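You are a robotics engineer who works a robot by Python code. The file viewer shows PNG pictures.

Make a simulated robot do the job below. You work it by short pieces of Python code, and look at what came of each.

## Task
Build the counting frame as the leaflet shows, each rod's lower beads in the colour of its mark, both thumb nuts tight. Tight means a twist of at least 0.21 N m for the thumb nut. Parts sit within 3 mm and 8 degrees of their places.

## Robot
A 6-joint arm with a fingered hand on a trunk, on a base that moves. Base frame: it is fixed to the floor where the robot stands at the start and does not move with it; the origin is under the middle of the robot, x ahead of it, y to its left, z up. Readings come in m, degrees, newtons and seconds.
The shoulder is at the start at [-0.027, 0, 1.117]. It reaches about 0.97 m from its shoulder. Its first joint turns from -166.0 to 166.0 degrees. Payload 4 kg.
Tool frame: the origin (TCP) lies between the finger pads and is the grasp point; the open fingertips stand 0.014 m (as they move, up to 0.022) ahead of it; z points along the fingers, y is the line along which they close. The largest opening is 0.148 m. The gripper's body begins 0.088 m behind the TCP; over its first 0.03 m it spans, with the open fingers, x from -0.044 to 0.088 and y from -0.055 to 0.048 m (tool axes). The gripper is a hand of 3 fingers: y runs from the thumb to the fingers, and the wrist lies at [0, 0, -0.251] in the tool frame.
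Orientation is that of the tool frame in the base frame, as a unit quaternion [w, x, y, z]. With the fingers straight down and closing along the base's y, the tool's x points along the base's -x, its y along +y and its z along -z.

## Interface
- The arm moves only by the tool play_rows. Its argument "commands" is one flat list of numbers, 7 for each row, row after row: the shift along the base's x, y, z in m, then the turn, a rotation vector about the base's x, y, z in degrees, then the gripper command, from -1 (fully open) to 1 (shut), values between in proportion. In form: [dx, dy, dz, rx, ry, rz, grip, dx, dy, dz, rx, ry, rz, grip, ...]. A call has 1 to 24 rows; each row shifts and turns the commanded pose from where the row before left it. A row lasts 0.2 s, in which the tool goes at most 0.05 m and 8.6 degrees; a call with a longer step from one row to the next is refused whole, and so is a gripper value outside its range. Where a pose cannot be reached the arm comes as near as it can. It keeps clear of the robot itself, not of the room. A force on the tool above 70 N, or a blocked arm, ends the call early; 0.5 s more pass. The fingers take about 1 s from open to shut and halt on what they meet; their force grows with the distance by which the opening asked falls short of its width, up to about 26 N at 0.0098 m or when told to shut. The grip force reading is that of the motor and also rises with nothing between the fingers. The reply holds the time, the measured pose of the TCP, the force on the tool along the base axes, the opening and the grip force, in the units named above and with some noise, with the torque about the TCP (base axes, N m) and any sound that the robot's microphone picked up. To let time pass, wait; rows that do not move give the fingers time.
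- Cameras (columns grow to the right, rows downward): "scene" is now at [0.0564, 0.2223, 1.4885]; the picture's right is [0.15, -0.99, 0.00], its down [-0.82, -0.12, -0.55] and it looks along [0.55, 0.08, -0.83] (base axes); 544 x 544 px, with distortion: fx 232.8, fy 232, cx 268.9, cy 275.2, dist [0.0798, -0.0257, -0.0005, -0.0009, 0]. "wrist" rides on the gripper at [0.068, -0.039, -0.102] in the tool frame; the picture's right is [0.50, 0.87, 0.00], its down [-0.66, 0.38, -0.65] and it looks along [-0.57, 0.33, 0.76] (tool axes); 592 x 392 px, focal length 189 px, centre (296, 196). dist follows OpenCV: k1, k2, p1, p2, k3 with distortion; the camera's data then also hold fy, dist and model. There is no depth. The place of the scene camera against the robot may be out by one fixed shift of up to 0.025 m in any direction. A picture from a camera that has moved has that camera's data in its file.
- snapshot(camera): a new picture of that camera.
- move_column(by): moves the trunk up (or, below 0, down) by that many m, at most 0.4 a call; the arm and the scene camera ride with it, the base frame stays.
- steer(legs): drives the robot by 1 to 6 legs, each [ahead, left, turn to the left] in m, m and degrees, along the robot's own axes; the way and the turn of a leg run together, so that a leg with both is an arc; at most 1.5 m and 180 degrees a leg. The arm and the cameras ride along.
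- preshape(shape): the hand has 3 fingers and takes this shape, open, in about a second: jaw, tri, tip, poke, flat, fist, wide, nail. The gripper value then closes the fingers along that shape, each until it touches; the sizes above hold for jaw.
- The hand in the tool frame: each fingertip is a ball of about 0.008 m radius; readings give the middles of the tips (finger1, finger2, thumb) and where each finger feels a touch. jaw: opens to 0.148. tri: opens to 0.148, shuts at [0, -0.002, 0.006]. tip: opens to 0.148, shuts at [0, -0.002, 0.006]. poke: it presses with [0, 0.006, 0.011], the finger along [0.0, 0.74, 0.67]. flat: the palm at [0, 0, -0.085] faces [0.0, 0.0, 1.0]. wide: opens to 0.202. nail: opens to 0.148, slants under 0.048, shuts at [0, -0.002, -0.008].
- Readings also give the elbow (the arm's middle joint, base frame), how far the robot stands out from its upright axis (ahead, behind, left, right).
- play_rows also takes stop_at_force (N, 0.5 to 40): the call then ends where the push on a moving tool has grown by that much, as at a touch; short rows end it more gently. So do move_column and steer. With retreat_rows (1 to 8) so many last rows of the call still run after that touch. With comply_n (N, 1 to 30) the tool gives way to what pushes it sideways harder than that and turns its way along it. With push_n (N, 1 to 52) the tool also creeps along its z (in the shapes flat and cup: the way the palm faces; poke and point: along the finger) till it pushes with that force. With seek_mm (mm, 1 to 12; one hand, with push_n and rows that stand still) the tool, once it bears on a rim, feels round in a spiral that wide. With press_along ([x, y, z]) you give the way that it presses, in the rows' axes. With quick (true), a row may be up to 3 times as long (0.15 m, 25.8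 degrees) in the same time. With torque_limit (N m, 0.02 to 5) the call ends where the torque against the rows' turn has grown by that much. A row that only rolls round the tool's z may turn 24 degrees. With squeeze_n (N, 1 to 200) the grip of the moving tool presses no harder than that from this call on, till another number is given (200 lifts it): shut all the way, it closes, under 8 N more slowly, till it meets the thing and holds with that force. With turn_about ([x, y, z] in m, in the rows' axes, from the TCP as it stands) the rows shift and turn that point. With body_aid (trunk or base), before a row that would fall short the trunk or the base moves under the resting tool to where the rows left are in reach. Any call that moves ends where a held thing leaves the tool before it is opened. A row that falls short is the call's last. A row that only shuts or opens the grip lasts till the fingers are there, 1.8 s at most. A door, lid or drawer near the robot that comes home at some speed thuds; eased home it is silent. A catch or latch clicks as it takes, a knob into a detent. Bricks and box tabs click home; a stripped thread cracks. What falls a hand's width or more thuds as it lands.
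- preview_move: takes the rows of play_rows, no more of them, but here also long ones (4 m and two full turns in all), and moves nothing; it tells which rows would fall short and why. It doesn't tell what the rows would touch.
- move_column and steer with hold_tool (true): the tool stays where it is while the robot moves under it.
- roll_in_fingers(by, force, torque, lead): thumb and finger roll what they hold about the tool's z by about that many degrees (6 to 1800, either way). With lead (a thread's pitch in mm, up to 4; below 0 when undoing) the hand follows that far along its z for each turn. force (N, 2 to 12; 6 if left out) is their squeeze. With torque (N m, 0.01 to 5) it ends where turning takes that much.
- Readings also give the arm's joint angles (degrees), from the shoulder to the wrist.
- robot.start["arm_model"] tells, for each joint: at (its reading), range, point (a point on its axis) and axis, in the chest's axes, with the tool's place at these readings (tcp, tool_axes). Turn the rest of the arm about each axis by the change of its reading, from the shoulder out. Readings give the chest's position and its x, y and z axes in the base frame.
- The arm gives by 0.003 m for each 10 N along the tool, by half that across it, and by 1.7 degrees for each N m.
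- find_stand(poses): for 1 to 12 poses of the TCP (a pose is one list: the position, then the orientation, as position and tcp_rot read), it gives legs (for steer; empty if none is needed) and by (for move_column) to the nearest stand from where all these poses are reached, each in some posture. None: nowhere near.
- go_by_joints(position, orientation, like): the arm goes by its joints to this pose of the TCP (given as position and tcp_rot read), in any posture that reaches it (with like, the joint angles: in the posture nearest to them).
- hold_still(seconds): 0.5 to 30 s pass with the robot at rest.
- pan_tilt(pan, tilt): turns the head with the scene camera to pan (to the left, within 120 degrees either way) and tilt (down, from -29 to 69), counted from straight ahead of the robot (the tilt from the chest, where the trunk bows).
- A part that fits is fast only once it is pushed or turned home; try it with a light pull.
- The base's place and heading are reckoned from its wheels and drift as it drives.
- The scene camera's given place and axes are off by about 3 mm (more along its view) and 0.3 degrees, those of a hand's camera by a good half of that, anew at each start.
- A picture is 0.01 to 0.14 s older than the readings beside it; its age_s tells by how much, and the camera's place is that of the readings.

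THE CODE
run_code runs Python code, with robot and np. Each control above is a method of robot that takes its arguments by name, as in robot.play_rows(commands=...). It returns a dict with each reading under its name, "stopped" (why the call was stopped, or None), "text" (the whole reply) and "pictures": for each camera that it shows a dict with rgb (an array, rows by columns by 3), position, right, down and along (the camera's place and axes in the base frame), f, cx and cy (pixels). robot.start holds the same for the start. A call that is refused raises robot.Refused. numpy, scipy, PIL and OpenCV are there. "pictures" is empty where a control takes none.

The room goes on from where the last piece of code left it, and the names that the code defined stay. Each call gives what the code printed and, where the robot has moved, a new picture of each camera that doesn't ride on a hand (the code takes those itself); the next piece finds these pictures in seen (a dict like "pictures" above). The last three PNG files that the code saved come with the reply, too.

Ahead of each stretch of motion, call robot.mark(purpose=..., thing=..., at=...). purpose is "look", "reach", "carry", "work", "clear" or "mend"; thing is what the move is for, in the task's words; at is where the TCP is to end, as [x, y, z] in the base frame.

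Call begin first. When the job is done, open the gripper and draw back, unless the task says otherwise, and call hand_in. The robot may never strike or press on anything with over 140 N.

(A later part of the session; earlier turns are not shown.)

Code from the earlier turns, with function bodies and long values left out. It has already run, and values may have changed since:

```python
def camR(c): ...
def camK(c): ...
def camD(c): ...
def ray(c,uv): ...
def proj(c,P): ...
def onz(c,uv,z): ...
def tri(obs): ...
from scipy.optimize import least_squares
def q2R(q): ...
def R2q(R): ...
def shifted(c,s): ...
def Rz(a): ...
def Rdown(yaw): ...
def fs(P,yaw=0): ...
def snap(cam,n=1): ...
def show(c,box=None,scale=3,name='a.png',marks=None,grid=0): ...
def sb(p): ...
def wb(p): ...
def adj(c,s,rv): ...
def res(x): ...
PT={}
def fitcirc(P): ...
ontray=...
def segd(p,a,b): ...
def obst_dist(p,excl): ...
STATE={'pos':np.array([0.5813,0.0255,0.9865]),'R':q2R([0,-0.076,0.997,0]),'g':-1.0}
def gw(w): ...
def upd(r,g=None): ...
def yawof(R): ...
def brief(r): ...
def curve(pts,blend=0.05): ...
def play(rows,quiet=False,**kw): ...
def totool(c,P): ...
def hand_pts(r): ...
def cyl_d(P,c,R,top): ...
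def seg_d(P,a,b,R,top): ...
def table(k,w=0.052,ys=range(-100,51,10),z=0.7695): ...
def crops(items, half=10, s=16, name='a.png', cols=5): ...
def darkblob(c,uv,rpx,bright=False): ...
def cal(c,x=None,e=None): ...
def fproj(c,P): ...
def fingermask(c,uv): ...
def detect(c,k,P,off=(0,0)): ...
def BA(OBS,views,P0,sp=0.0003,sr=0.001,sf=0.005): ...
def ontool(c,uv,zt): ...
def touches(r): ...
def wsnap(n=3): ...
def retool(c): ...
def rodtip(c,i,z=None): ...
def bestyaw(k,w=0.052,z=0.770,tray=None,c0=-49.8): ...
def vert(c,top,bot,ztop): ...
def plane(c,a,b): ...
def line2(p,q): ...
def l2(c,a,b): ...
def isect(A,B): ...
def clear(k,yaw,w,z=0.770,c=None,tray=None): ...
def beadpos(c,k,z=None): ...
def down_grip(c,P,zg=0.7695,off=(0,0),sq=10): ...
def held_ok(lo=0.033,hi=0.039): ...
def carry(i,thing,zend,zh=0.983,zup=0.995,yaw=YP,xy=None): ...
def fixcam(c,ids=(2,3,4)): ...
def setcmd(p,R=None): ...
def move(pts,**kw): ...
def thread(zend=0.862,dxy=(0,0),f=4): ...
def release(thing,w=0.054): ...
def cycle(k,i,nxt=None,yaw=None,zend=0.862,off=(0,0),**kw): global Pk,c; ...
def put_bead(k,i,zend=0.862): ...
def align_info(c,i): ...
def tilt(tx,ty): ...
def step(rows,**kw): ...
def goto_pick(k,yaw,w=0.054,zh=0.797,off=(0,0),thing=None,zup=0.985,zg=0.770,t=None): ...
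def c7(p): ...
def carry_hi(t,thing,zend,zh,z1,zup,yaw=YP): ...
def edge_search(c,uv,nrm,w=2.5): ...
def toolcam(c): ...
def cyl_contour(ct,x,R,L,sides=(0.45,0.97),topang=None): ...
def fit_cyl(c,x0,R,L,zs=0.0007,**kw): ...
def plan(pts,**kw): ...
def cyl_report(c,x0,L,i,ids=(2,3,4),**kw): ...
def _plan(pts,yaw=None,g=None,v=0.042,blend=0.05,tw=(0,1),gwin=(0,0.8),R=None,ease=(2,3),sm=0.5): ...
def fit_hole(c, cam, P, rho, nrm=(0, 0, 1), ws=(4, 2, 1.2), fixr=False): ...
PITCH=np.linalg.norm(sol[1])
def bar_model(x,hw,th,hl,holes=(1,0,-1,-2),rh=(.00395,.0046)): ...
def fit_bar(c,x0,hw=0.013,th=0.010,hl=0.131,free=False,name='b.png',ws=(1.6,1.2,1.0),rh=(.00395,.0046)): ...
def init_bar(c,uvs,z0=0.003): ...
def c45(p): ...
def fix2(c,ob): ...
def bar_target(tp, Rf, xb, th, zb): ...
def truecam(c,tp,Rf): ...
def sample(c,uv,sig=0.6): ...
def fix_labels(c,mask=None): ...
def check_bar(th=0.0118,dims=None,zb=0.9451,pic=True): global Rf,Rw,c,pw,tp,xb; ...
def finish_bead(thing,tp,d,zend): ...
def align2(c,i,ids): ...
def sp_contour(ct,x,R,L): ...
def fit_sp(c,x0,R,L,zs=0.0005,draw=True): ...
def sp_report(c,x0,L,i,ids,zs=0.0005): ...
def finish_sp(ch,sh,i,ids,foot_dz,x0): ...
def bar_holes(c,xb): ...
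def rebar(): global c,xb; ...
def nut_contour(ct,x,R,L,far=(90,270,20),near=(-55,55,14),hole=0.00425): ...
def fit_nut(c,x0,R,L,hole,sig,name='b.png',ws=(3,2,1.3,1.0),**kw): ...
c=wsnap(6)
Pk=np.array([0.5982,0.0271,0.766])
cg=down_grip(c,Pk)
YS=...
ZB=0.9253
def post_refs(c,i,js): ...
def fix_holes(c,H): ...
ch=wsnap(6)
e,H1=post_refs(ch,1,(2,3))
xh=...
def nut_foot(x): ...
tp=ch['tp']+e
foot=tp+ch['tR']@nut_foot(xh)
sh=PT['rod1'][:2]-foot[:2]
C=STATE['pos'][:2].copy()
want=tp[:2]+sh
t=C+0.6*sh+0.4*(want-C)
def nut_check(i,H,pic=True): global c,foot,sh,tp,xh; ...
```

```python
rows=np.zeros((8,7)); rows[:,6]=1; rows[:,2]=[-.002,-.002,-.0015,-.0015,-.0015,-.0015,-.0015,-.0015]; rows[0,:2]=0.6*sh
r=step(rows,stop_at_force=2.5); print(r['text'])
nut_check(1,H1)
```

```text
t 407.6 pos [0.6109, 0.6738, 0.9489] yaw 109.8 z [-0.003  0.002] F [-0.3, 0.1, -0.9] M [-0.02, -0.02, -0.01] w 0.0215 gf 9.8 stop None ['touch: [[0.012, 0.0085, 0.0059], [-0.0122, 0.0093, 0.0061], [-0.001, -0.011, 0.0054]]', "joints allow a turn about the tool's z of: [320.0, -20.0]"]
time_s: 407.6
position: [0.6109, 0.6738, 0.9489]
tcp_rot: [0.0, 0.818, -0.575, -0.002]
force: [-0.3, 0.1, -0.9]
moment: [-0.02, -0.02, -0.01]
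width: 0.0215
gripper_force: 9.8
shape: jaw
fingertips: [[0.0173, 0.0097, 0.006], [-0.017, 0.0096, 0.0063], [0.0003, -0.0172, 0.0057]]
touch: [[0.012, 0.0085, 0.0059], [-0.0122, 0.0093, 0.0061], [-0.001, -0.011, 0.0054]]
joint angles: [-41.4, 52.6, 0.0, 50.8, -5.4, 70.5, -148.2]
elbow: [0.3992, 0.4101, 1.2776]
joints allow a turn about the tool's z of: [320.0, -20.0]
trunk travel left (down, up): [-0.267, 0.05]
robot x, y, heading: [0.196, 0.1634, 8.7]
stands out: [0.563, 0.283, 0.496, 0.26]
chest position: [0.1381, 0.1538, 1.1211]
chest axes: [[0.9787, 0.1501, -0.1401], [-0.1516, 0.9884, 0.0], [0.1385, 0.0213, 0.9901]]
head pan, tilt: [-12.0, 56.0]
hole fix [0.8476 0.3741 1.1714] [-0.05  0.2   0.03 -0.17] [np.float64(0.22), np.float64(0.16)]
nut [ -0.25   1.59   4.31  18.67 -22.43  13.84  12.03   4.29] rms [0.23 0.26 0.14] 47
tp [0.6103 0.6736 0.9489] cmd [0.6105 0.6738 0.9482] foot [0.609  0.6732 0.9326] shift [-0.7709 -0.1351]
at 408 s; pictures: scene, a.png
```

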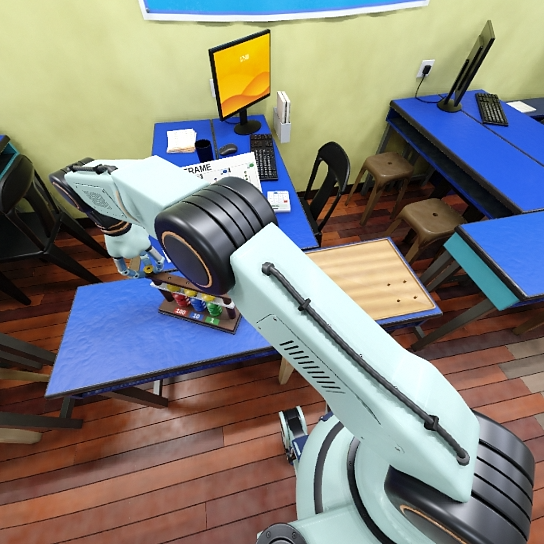

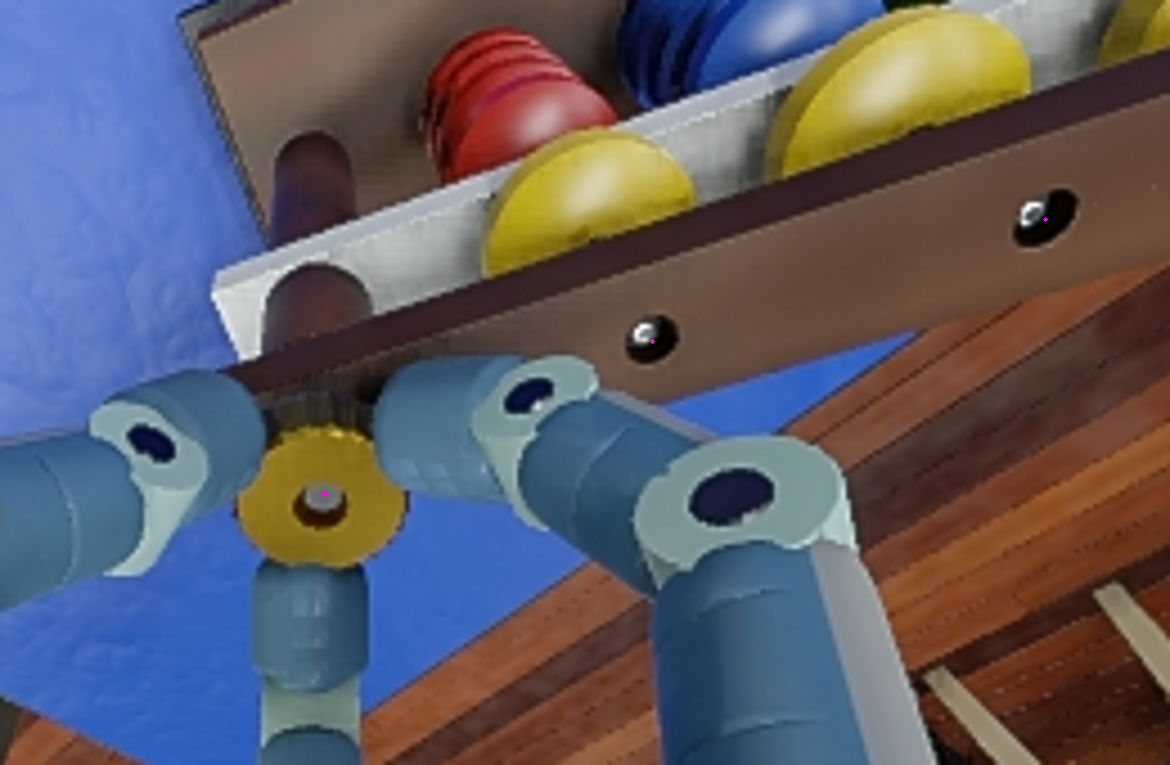

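```python
rows=np.zeros((7,7)); rows[:,6]=1; rows[:,2]=-0.001; rows[0,:2]=0.6*sh
r=step(rows,stop_at_force=2.5); print(r['text'])
nut_check(1,H1)
```

```text
t 409.3 pos [0.6102, 0.6737, 0.9458] yaw 109.8 z [-0.001  0.006] F [1.1, 0.1, 0.8] M [-0.01, -0.01, 0.0] w 0.0217 gf 10.2 stop stopped in row 6: the force on the tool changed by as much as was asked; the commanded pose now lies on the row's line, as far along as the tool got ['touch: [[0.0125, 0.0081, 0.0054], [-0.0115, 0.0096, 0.0055], [-0.0004, -0.011, 0.0062]]', "joints allow a turn about the tool's z of: [320.0, -20.0]", "stopped in row 6: the force on the tool changed by as much as was asked; the commanded pose now lies on the row's line, as far along as the tool got"]
time_s: 409.3
position: [0.6102, 0.6737, 0.9458]
tcp_rot: [-0.002, 0.818, -0.575, -0.002]
force: [1.1, 0.1, 0.8]
moment: [-0.01, -0.01, 0.0]
width: 0.0217
gripper_force: 10.2
shape: jaw
fingertips: [[0.0173, 0.0097, 0.006], [-0.017, 0.0096, 0.0063], [0.0003, -0.0172, 0.0057]]
touch: [[0.0125, 0.0081, 0.0054], [-0.0115, 0.0096, 0.0055], [-0.0004, -0.011, 0.0062]]
joint angles: [-41.5, 52.7, 0.0, 51.1, -5.4, 70.1, -148.1]
elbow: [0.3992, 0.4101, 1.2776]
joints allow a turn about the tool's z of: [320.0, -20.0]
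trunk travel left (down, up): [-0.267, 0.05]
robot x, y, heading: [0.196, 0.1634, 8.7]
stands out: [0.563, 0.283, 0.496, 0.26]
chest position: [0.1381, 0.1537, 1.1211]
chest axes: [[0.9787, 0.1501, -0.14], [-0.1516, 0.9884, 0.0001], [0.1384, 0.0212, 0.9901]]
head pan, tilt: [-12.0, 56.0]
stopped in row 6: the force on the tool changed by as much as was asked; the commanded pose now lies on the row's line, as far along as the tool got
hole fix [ 0.8042 -0.7212  0.4802] [ 0.03  0.25 -0.03 -0.24] [np.float64(0.2), np.float64(0.14)]
nut [-0.14  1.53  4.39  7.85 -9.   13.8  11.93  3.03] rms [0.24 0.3  0.12] 47
tp [0.61   0.6737 0.9464] cmd [0.61   0.6737 0.9458] foot [0.6086 0.6733 0.93  ] shift [-0.3964 -0.1993]
at 409 s; pictures: scene, a.png
```

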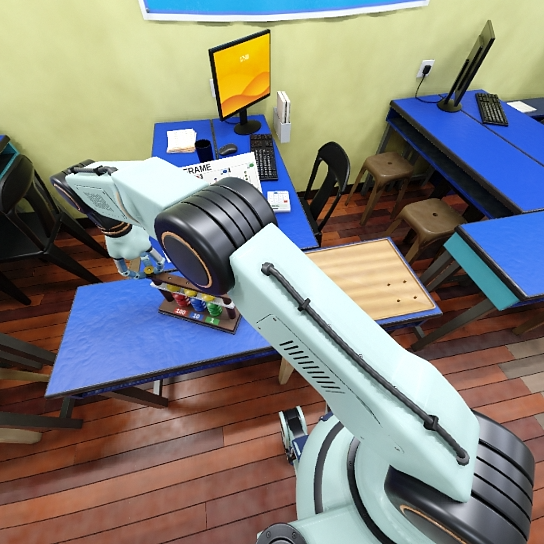

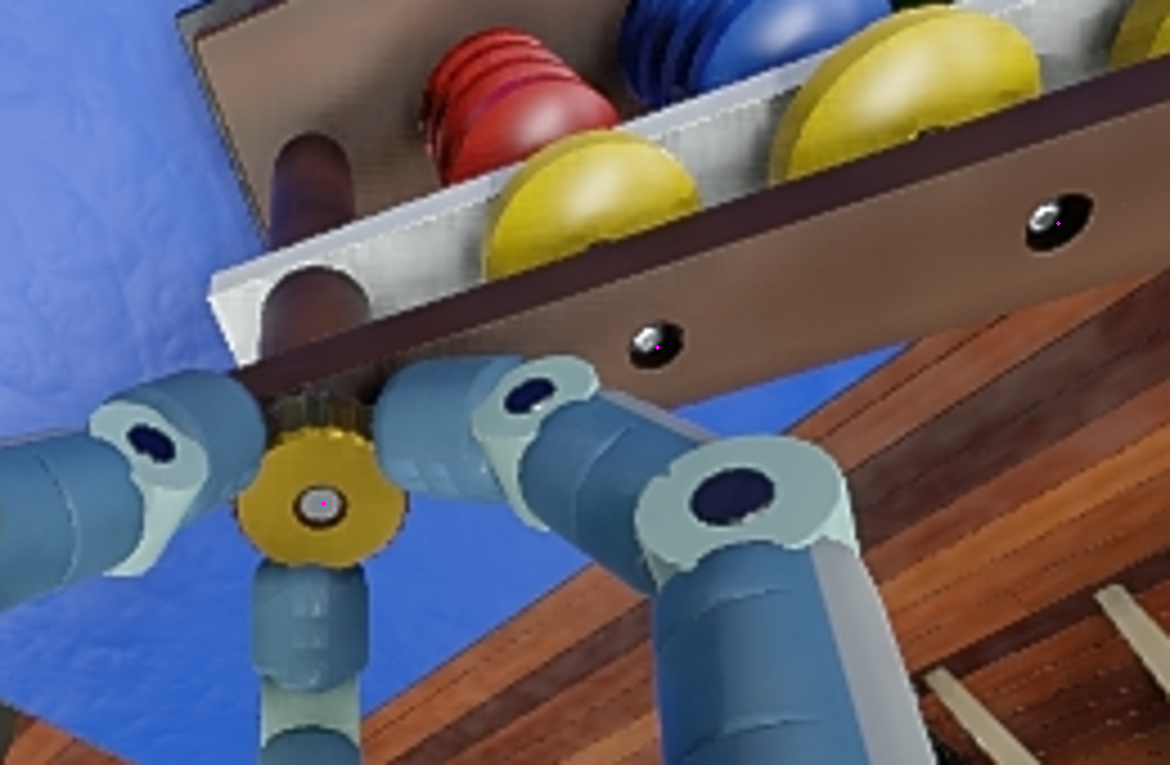

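```python
robot.mark(purpose='work',thing='thumb nut',at=[0.6082,0.6731,0.9415])
ztop0=(tp+c['tR']@xh[:3])[2]
off=np.r_[PT['rod1'][:2]-tp[:2],0]; print('offset',off*1000,'nut top',ztop0)
angs=[12,20]+[23.5]*11+[14]
rows=np.zeros((len(angs),7)); rows[:,6]=1; rows[:,5]=-np.array(angs)
try:
    r=robot.play_rows(commands=[float(x) for x in rows.ravel()],push_n=2.5,torque_limit=0.12,turn_about=[float(x) for x in off]); upd(r,1.0); print(r['text'])
    c=wsnap(4); show(c,(130,20,470,260),3.5,'a.png')
except robot.Refused as ex: print('refused',ex)
```

```text
offset [-1.7939 -0.5778  0.    ] nut top 0.9419654796188598
time_s: 412.5
position: [0.6093, 0.6758, 0.945]
tcp_rot: [0.001, 0.992, -0.126, -0.001]
force: [0.5, 1.3, 0.1]
moment: [-0.04, 0.03, 0.06]
width: 0.0213
gripper_force: 10.2
shape: jaw
fingertips: [[0.0173, 0.0097, 0.006], [-0.0171, 0.0112, 0.0064], [-0.0007, -0.0161, 0.0046]]
touch: [[0.0123, 0.0076, 0.0064], [-0.0122, 0.0086, 0.0061], [0.0006, -0.0117, 0.0055]]
joint angles: [-41.7, 53.1, 0.0, 50.6, -5.6, 70.5, 156.6]
elbow: [0.398, 0.4137, 1.2756]
joints allow a turn about the tool's z of: [10.0, -320.0]
trunk travel left (down, up): [-0.267, 0.05]
robot x, y, heading: [0.1961, 0.1634, 8.7]
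stands out: [0.595, 0.283, 0.504, 0.26]
chest position: [0.1382, 0.1538, 1.1211]
chest axes: [[0.9787, 0.15, -0.1402], [-0.1515, 0.9885, 0.0], [0.1385, 0.0213, 0.9901]]
head pan, tilt: [-12.0, 56.0]
at 412 s; pictures: scene, a.png
```

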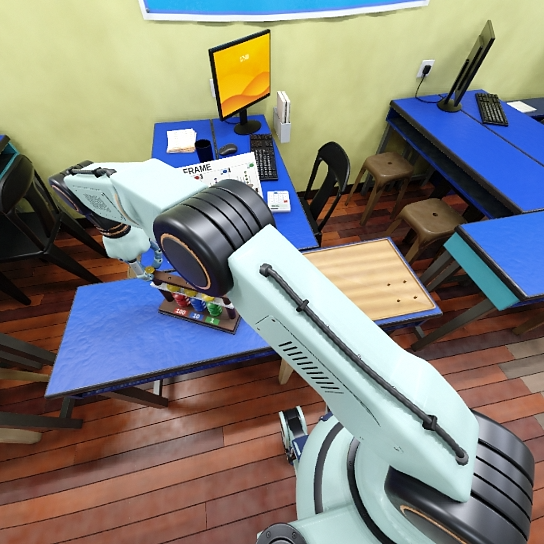

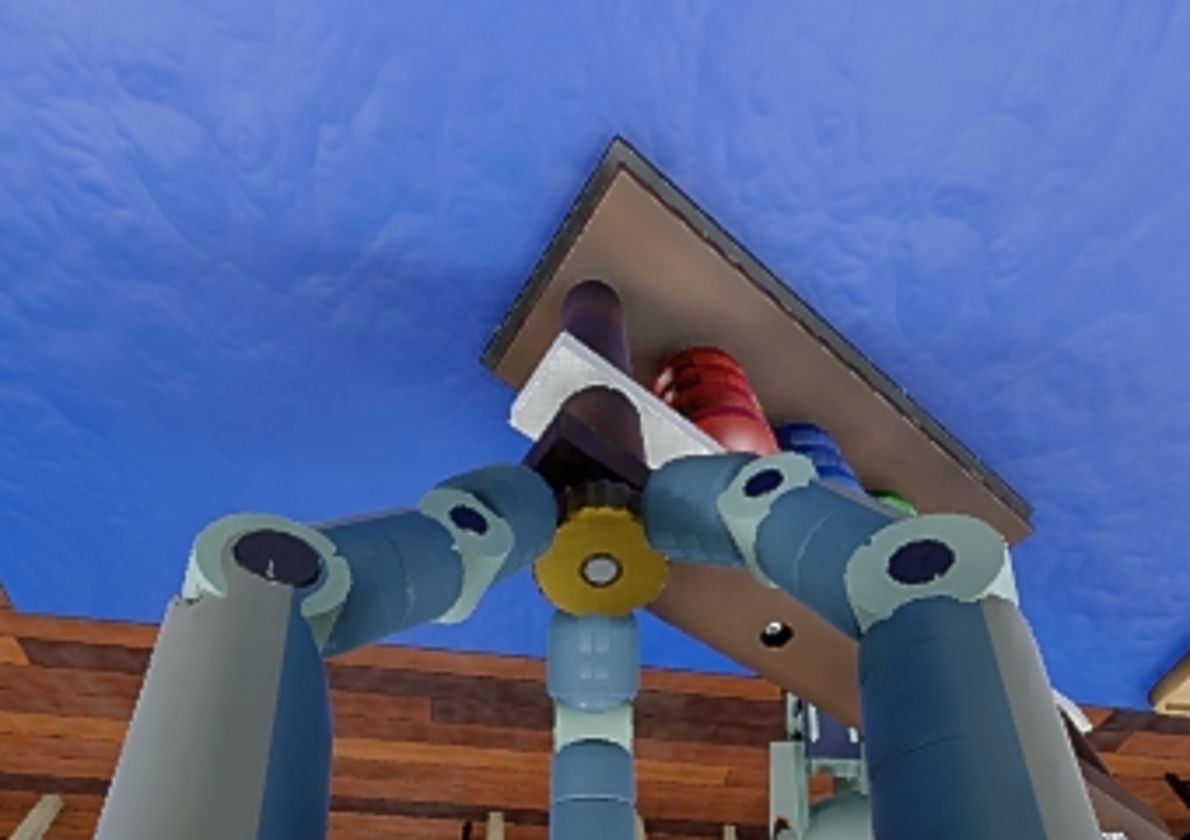

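```python
def nut_depth(c,x0,dz0=0.0,name='b.png',far=(100,260,22),near=(-35,35,10),sides=None):
    # nut outline and post top, coaxial, in the tool frame; returns how far the post stands over the nut's top
    ct=toolcam(c); x=np.r_[x0[:3],dz0,0.003]; xp=x.copy()
    axd=c['tR'].T@np.array([0,0,-1.]); e1=ct['position']-x[:3]; e1-=axd*(e1@axd); e1/=np.linalg.norm(e1); e2=np.cross(axd,e1)
    def con(x):
        P=[];T=[];tag=[]
        def arc(z,R,A,k):
            for a in np.radians(A): P.append(x[:3]+z*axd+R*(np.cos(a)*e1+np.sin(a)*e2));T.append(-np.sin(a)*e1+np.cos(a)*e2);tag.append(k)
        arc(0.0004,0.0136,np.linspace(*far) if sides is None else sides,0)
        if near: arc(0.0116,0.0136,np.linspace(*near),1)
        arc(-x[3],x[4],np.linspace(0,360,20,endpoint=False),2)
        P=np.array(P);uv=fproj(ct,P);t=fproj(ct,P+1e-4*np.array(T))-uv;t/=np.linalg.norm(t,axis=1)[:,None]
        return uv,np.c_[-t[:,1],t[:,0]],np.array(tag)
    for w in (2,1.3,1.0):
        uv,n,tag=con(x); q,s=edge_search(c,uv,n,w); ok=s>4
        def res(x):
            uv,n,_=con(x); return np.r_[(((uv-q)*n).sum(1)/0.25)[ok],(x[2]-xp[2])/0.001,(x[4]-0.003)/0.0001]
        f=least_squares(res,x,loss='soft_l1',x_scale=1e-3); x=f.x
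    print('nut in tool',np.round(x[:3]*1000,2),'post over nut top mm',round(x[3]*1000,2),'r',round(x[4]*1000,2),'-> nut top',round(0.9411-x[3],4),'gap to bar mm',round((0.9411-x[3]-0.012-ZB)*1000,2),'rms',np.round([np.sqrt(np.mean(f.fun[:-2][tag[ok]==k]**2))*.25 for k in sorted(set(tag[ok]))],2))
    if name:
        u=con(x)[0].mean(0).astype(int); show(c,(u[0]-40,u[1]-40,u[0]+40,u[1]+40),11,name,marks=con(x)[0])
    return x
xd=nut_depth(c,xh,0.0)
print(c['tp'],(c['tp']+c['tR']@xd[:3]))
```

```text
nut in tool [-0.51  2.07  4.86] post over nut top mm 0.55 r 3.0 -> nut top 0.9406 gap to bar mm 3.25 rms [0.2  0.23 0.1 ]
[0.6092 0.6745 0.944 ] [0.6082 0.6726 0.9391]
at 412 s; pictures: b.png
```

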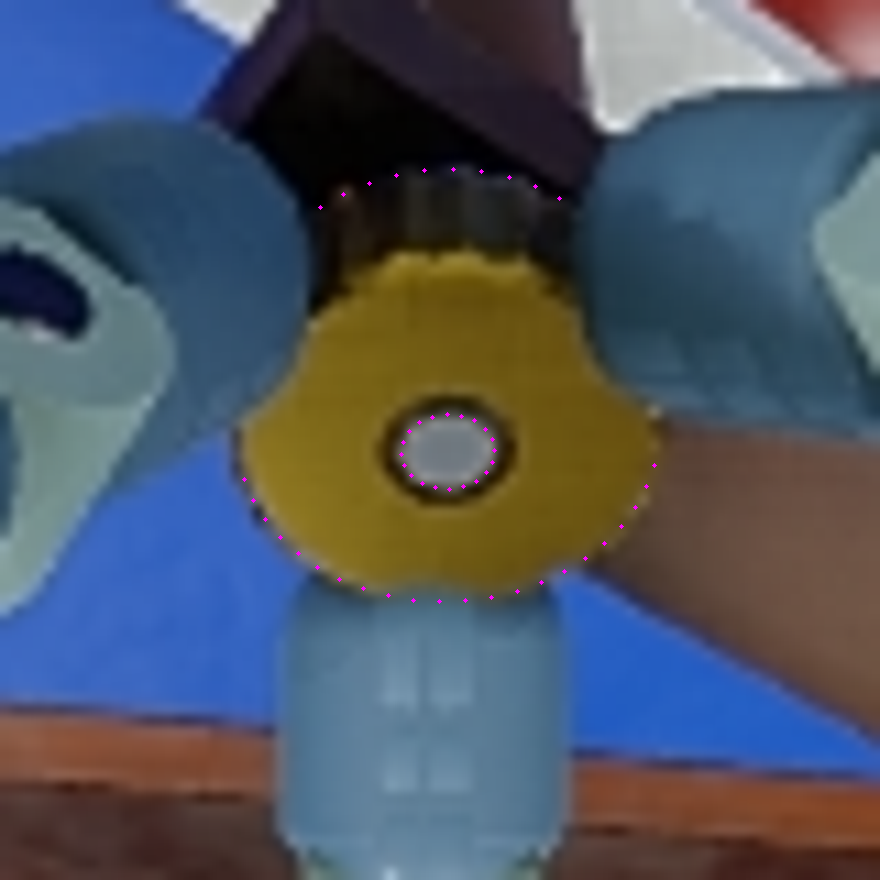

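```python
def rewind(shift,total=305.0,w=0.038,sq=10):
    g=gw(w); n=int(np.ceil((total-16)/23.8)); a=(total-16)/n
    rows=[[0,0,0,0,0,0,g],[shift[0],shift[1],shift[2],0,0,8,g]]+[[0,0,0,0,0,a,g]]*n+[[0,0,0,0,0,8,g],[0,0,0,0,0,0,1.0]]
    r=robot.play_rows(commands=[float(x) for x in np.ravel(rows)],squeeze_n=sq); upd(r,1.0); brief(r); return r
def turn(angs,lim,push=2.0,about=None):
    rows=np.zeros((len(angs),7)); rows[:,6]=1; rows[:,5]=-np.array(angs,float); kw={}
    if push: kw['push_n']=push
    if about is not None: kw['turn_about']=[float(x) for x in about]
    j0=STATE['r']['joint angles'][-1]
    r=robot.play_rows(commands=[float(x) for x in rows.ravel()],torque_limit=lim,**kw); upd(r,1.0); brief(r)
    print('turned',round(r['joint angles'][-1]-j0,1),'J7',r['joint angles'][-1],'tips',r['fingertips'],[l for l in r['text'].split('\n') if 'sound' in l or 'heard' in l]); return r
s=c['tR']@np.r_[xd[:2]-[-0.0001,0.0005],0]; s[2]=-0.0006; print('shift',s*1000)
r=rewind(s)
c=wsnap(4); xd=nut_depth(c,np.r_[0,0.0005,0.0042],0.0005,name=None)
off=c['tR']@np.r_[xd[:2],0]; off[2]=0; print('axis offset',off*1000)
t=touches(r)
if t and all(x is not None and x[2]<0.009 for x in t) and not r['stopped']:
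    r=turn([12,20]+[23.5]*11+[14],0.14,about=off)
    c=wsnap(4); xd=nut_depth(c,xd,xd[3]+0.001)
```

```text
shift [-0.7882 -1.4141 -0.6   ]
t 417.8 pos [0.6069, 0.6733, 0.9433] yaw 110.7 z [-0.006  0.002] F [-1.1, 0.1, 0.3] M [-0.02, -0.01, 0.01] w 0.0229 gf 7.2 stop None ['touch: [[0.0135, 0.006, 0.0058], [-0.01, 0.0052, 0.0059], [0.0014, -0.0147, 0.0059]]', "joints allow a turn about the tool's z of: [320.0, -20.0]"]
nut in tool [ 0.85 -1.24  3.51] post over nut top mm 0.22 r 3.05 -> nut top 0.9409 gap to bar mm 3.58 rms [0.18 0.35 0.1 ]
axis offset [ 1.4619 -0.3534  0.    ]
t 421.1 pos [0.607, 0.6742, 0.9409] yaw 166.1 z [-0.004  0.   ] F [-1.9, -1.4, 1.9] M [0.0, 0.0, -0.01] w 0.0246 gf 10.6 stop None ['touch: [[0.0133, 0.0059, 0.0059], [-0.01, 0.0066, 0.0049], [0.0007, -0.0153, 0.0045]]', "joints allow a turn about the tool's z of: [10.0, -320.0]"]
turned 304.5 J7 155.9 tips [[0.0166, 0.0096, 0.0061], [-0.0145, 0.0086, 0.0057], [-0.0003, -0.0199, 0.0047]] []
nut in tool [ 1.28 -1.6   1.78] post over nut top mm 1.42 r 3.0 -> nut top 0.9397 gap to bar mm 2.38 rms [0.12 0.2  0.09]
at 421 s; pictures: scene, b.png
```

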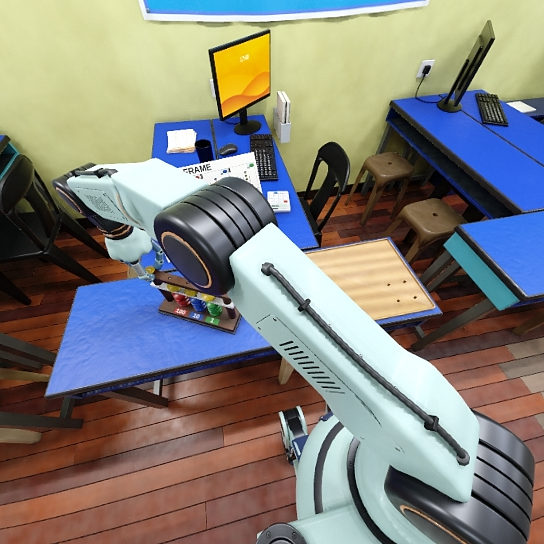

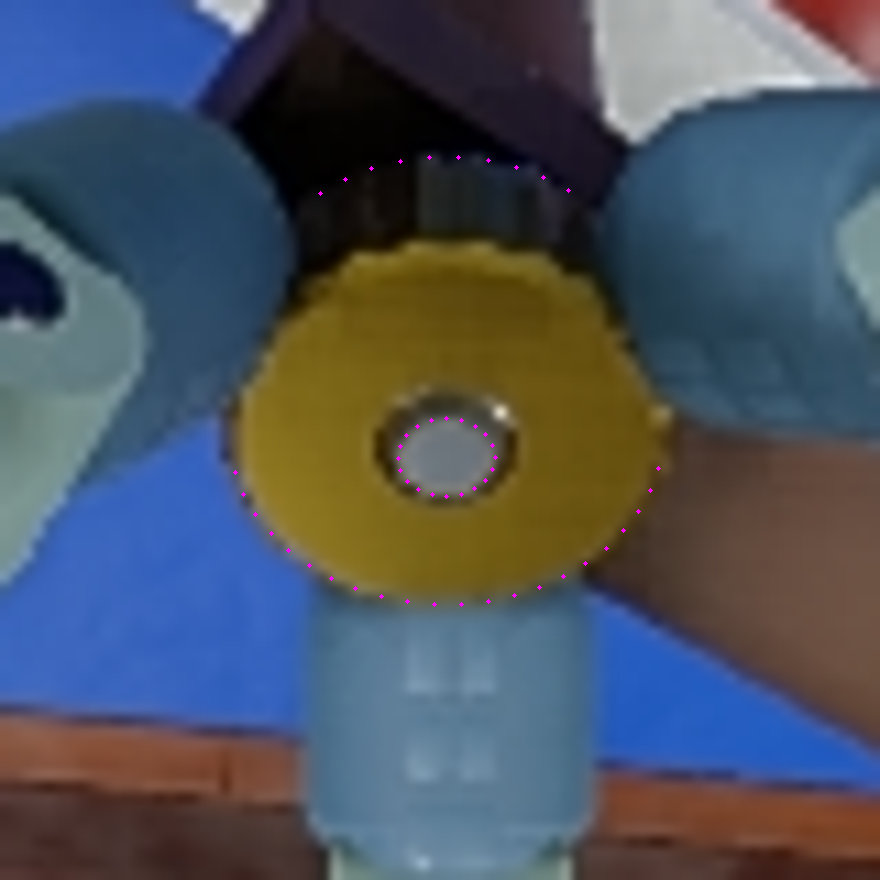

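```python
r=rewind(np.array([0.0009,0.0009,0.0021]))
c=wsnap(4); xd=nut_depth(c,np.r_[0,0.0,0.004],xd[3],name=None)
off=c['tR']@np.r_[xd[:2],0]; off[2]=0; print('axis offset',off*1000)
t=touches(r)
if t and all(x is not None and x[2]<0.009 for x in t) and not r['stopped']:
    r=turn([12,20]+[23.5]*11+[14],0.14,push=1.0,about=off)
    c=wsnap(4); xd=nut_depth(c,xd,xd[3]+0.001)
```

```text
t 426.4 pos [0.6076, 0.6729, 0.9423] yaw 110.9 z [-0.001 -0.002] F [-0.4, -1.0, 0.3] M [-0.02, 0.01, -0.02] w 0.0223 gf 7.1 stop None ['touch: [[0.0109, 0.0076, 0.0064], [-0.0123, 0.0077, 0.0066], [-0.0006, -0.0126, 0.0069]]', "joints allow a turn about the tool's z of: [320.0, -20.0]"]
nut in tool [-0.18 -0.82  2.83] post over nut top mm 1.28 r 3.01 -> nut top 0.9398 gap to bar mm 2.52 rms [0.18 0.21 0.09]
axis offset [0.7007 0.4604 0.    ]
t 429.7 pos [0.609, 0.674, 0.9398] yaw 166.3 z [-0.004 -0.002] F [0.5, 0.5, -0.6] M [-0.02, -0.03, 0.02] w 0.0224 gf 7.0 stop None ['touch: [[0.0107, 0.0075, 0.0058], [-0.0122, 0.0081, 0.0049], [-0.0005, -0.0128, 0.0044]]', "joints allow a turn about the tool's z of: [10.0, -320.0]"]
turned 304.5 J7 155.5 tips [[0.0152, 0.0086, 0.0056], [-0.0154, 0.0095, 0.005], [-0.0001, -0.0166, 0.0052]] []
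nut in tool [-0.91  0.13  2.9 ] post over nut top mm 2.25 r 3.17 -> nut top 0.9388 gap to bar mm 1.55 rms [0.22 0.3  0.33]
at 430 s; pictures: scene, b.png
```

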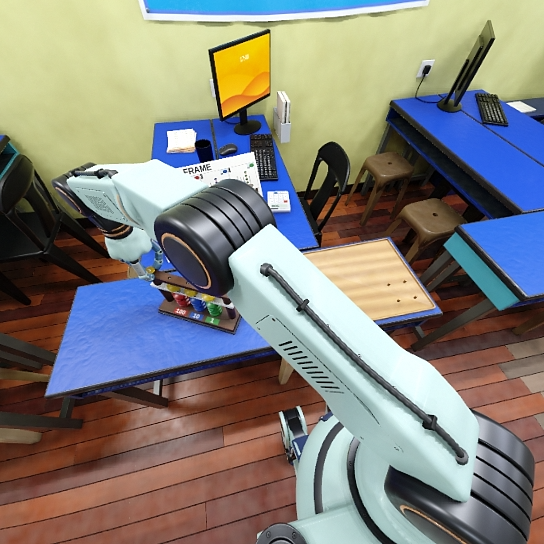

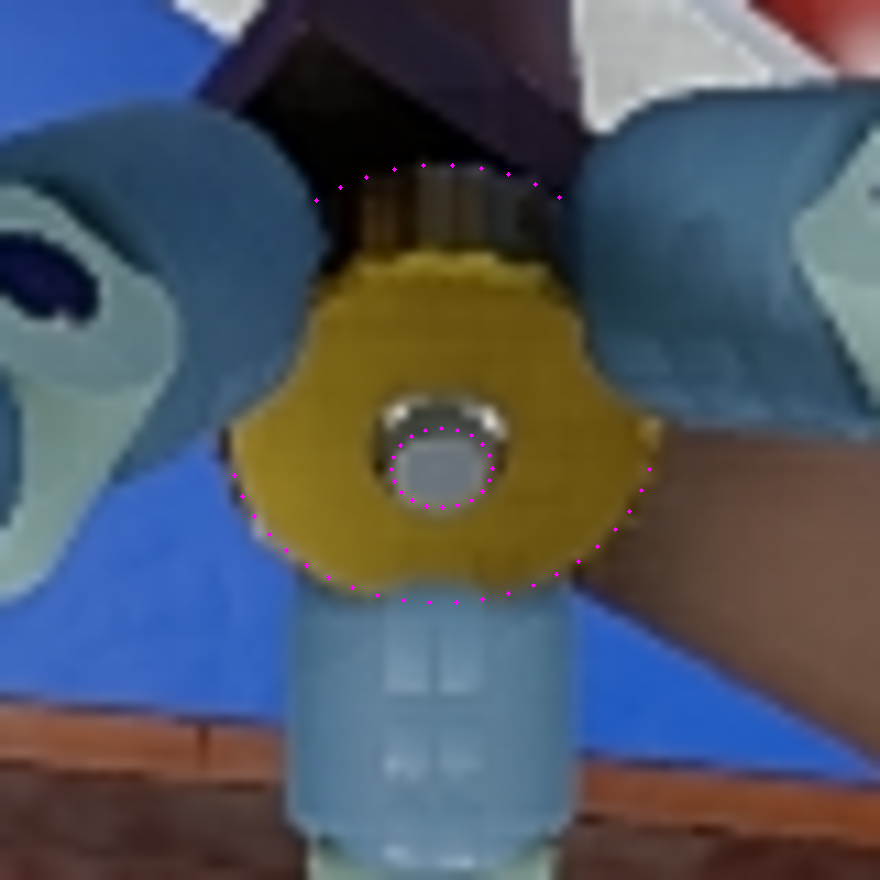

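```python
r=rewind(np.array([0.0,0.0,0.0022]))
c=wsnap(4); xd=nut_depth(c,np.r_[-0.0003,0.0,0.0035],0.0026,name='c.png'); print(c['tp'])
off=c['tR']@np.r_[xd[:2],0]; off[2]=0; print('axis offset',off*1000)
t=touches(r)
if t and all(x is not None and x[2]<0.009 for x in t) and not r['stopped']:
    r=turn([12,20,22,22,20,16]+[11]*17+[6],0.13,push=0,about=off*0.7); print(r['text'])
    c=wsnap(4); xd=nut_depth(c,xd,xd[3]+0.001); show(c,(130,20,470,260),3.5,'a.png')
```

```text
t 435.2 pos [0.6076, 0.6732, 0.9426] yaw 111.3 z [-0.003 -0.001] F [-0.2, -2.2, -0.5] M [-0.03, -0.03, 0.0] w 0.0246 gf 7.2 stop None ['touch: [[0.0112, 0.0056, 0.0058], [-0.013, 0.0062, 0.0048], [0.0, -0.0142, 0.0052]]', "joints allow a turn about the tool's z of: [320.0, -20.0]"]
nut in tool [-0.97 -0.71  4.08] post over nut top mm 2.63 r 2.97 -> nut top 0.9385 gap to bar mm 1.17 rms [0.17 0.31 0.13]
[0.6072 0.672  0.9405]
axis offset [0.3088 1.1597 0.    ]
t 440.4 pos [0.6107, 0.6734, 0.9422] yaw 166.6 z [-0.002 -0.002] F [-0.9, -2.9, 0.2] M [-0.03, 0.06, 0.04] w 0.024 gf 10.0 stop None ['touch: [[0.0097, 0.0073, 0.0063], [-0.0128, 0.0064, 0.0055], [-0.0001, -0.0141, 0.005]]', "joints allow a turn about the tool's z of: [10.0, -320.0]"]
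turned 304.8 J7 155.5 tips [[0.0154, 0.0093, 0.0065], [-0.0171, 0.01, 0.0061], [0.0001, -0.0189, 0.0044]] []
time_s: 440.4
position: [0.6107, 0.6734, 0.9422]
tcp_rot: [0.001, 0.993, -0.117, -0.001]
force: [-0.9, -2.9, 0.2]
moment: [-0.03, 0.06, 0.04]
width: 0.024
gripper_force: 10.0
shape: jaw
fingertips: [[0.0154, 0.0093, 0.0065], [-0.0171, 0.01, 0.0061], [0.0001, -0.0189, 0.0044]]
touch: [[0.0097, 0.0073, 0.0063], [-0.0128, 0.0064, 0.0055], [-0.0001, -0.0141, 0.005]]
joint angles: [-41.6, 53.1, 0.0, 51.2, -5.7, 70.1, 155.5]
elbow: [0.398, 0.4119, 1.2739]
joints allow a turn about the tool's z of: [10.0, -320.0]
trunk travel left (down, up): [-0.267, 0.05]
robot x, y, heading: [0.196, 0.1634, 8.7]
stands out: [0.595, 0.283, 0.504, 0.26]
chest position: [0.1381, 0.1536, 1.1211]
chest axes: [[0.9787, 0.15, -0.1401], [-0.1515, 0.9885, 0.0001], [0.1385, 0.0211, 0.9901]]
head pan, tilt: [-12.0, 56.0]
nut in tool [-1.47 -0.45  4.57] post over nut top mm 3.62 r 2.98 -> nut top 0.9375 gap to bar mm 0.18 rms [0.21 0.25 0.16]
at 440 s; pictures: scene, c.png, b.png, a.png
```

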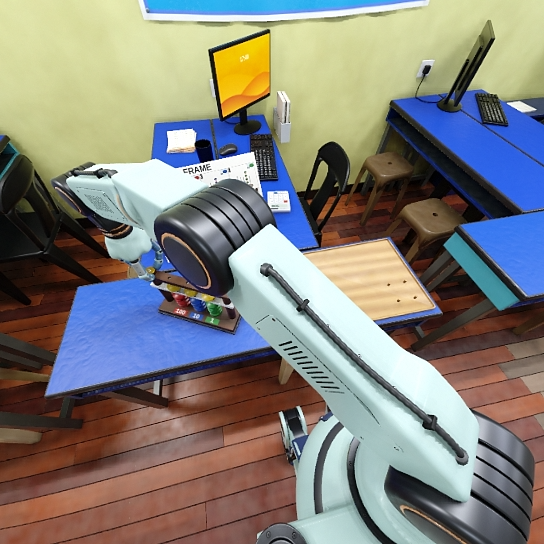

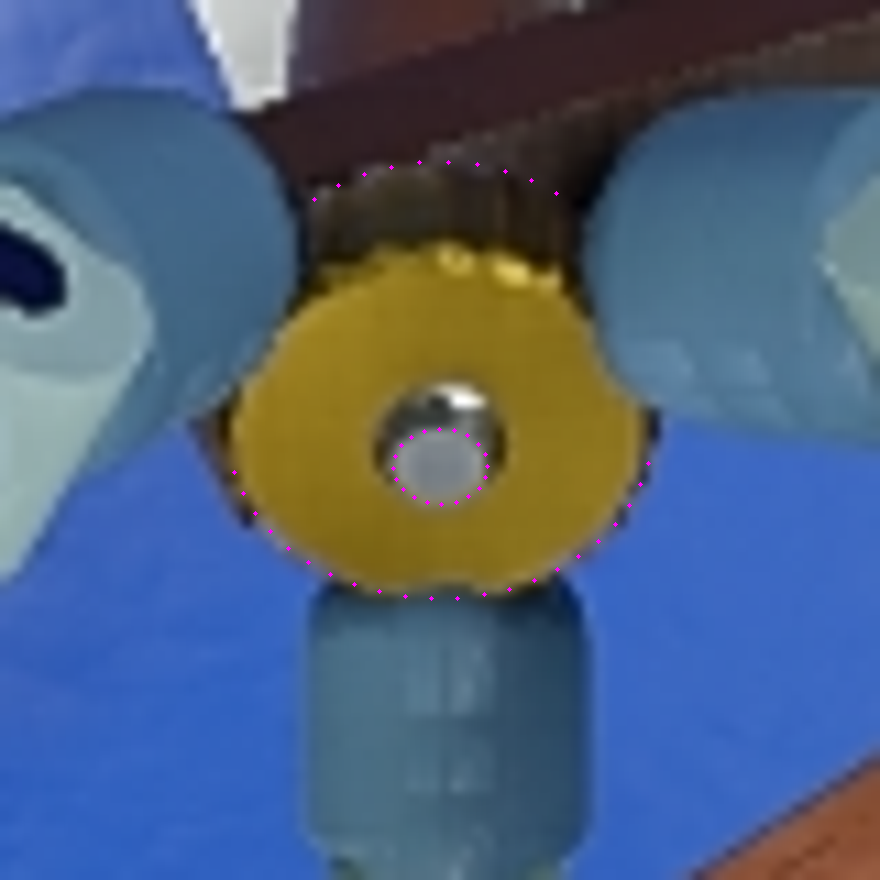

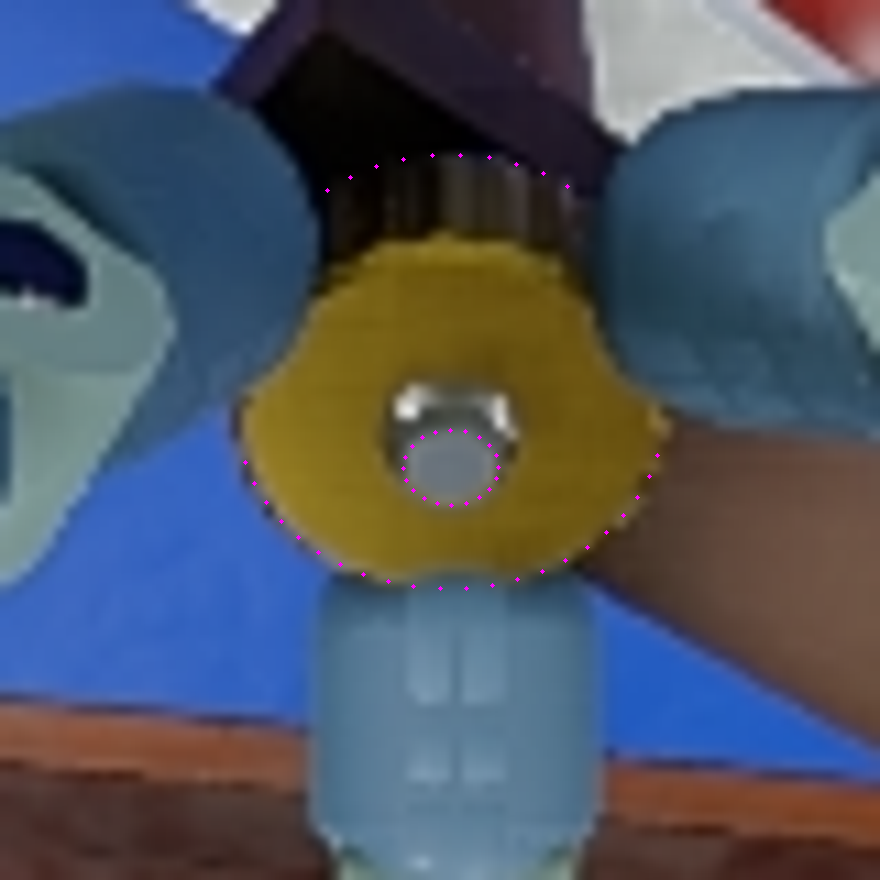

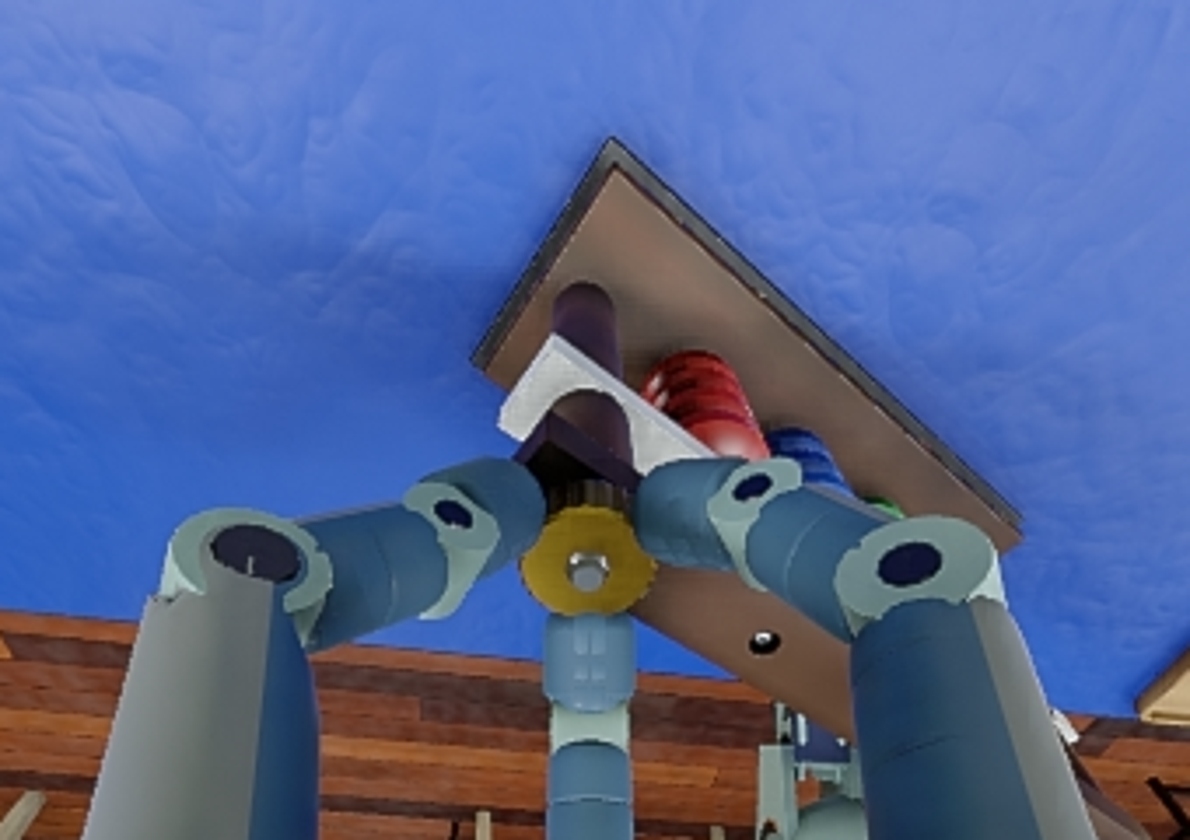

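```python
r=rewind(np.array([-0.0008,0.0006,-0.0003]),sq=15)
c=wsnap(4); cA=c; xd=nut_depth(c,np.r_[-0.0003,0.0,0.0042],0.0036,name='c.png'); print(c['tp'])
off=c['tR']@np.r_[xd[:2],0]; off[2]=0; print('axis offset',off*1000)
t=touches(r)
if t and all(x is not None and x[2]<0.009 for x in t) and not r['stopped']:
    r=turn([6]+[8.5]*23,0.13,push=0); print(r['text'])
    c=wsnap(4); xd=nut_depth(c,xd,xd[3]+0.0004); show(c,(130,20,470,260),3.5,'a.png')
```

```text
t 445.9 pos [0.6092, 0.674, 0.9415] yaw 111.8 z [-0.001  0.003] F [-1.2, 0.1, -0.4] M [-0.03, 0.06, 0.0] w 0.0237 gf 15.1 stop None ['touch: [[0.0122, 0.0068, 0.0059], [-0.0125, 0.0069, 0.0061], [0.0005, -0.0124, 0.0053]]', "joints allow a turn about the tool's z of: [320.0, -20.0]"]
nut in tool [-0.39 -0.23  4.33] post over nut top mm 3.79 r 2.93 -> nut top 0.9373 gap to bar mm 0.01 rms [0.2  0.27 0.1 ]
[0.6067 0.673  0.9411]
axis offset [0.0755 0.4454 0.    ]
t 451.1 pos [0.6092, 0.6743, 0.9413] yaw -90.1 z [ 0.003 -0.006] F [0.6, -3.8, 0.2] M [-0.05, 0.0, 0.05] w 0.0236 gf 15.1 stop None ['touch: [[0.0119, 0.0073, 0.0053], [-0.0117, 0.0067, 0.007], [0.0012, -0.0138, 0.0044]]', "joints allow a turn about the tool's z of: [120.0, -220.0]"]
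turned 202.2 J7 52.5 tips [[0.0167, 0.0082, 0.0065], [-0.0159, 0.0088, 0.006], [0.0005, -0.0194, 0.0047]] []
time_s: 451.1
position: [0.6092, 0.6743, 0.9413]
tcp_rot: [0.003, 0.708, 0.707, -0.001]
force: [0.6, -3.8, 0.2]
moment: [-0.05, 0.0, 0.05]
width: 0.0236
gripper_force: 15.1
shape: jaw
fingertips: [[0.0167, 0.0082, 0.0065], [-0.0159, 0.0088, 0.006], [0.0005, -0.0194, 0.0047]]
touch: [[0.0119, 0.0073, 0.0053], [-0.0117, 0.0067, 0.007], [0.0012, -0.0138, 0.0044]]
joint angles: [-41.8, 53.0, 0.0, 51.4, -6.1, 69.9, 52.5]
elbow: [0.3974, 0.4136, 1.2759]
joints allow a turn about the tool's z of: [120.0, -220.0]
trunk travel left (down, up): [-0.267, 0.05]
robot x, y, heading: [0.196, 0.1634, 8.7]
stands out: [0.541, 0.283, 0.543, 0.26]
chest position: [0.1381, 0.1536, 1.1211]
chest axes: [[0.9787, 0.15, -0.14], [-0.1515, 0.9885, 0.0001], [0.1384, 0.0211, 0.9901]]
head pan, tilt: [-12.0, 56.0]
nut in tool [-1.11 -0.41  5.38] post over nut top mm 4.3 r 2.94 -> nut top 0.9368 gap to bar mm -0.5 rms [0.22 0.28 0.2 ]
at 451 s; pictures: scene, c.png, b.png, a.png
```

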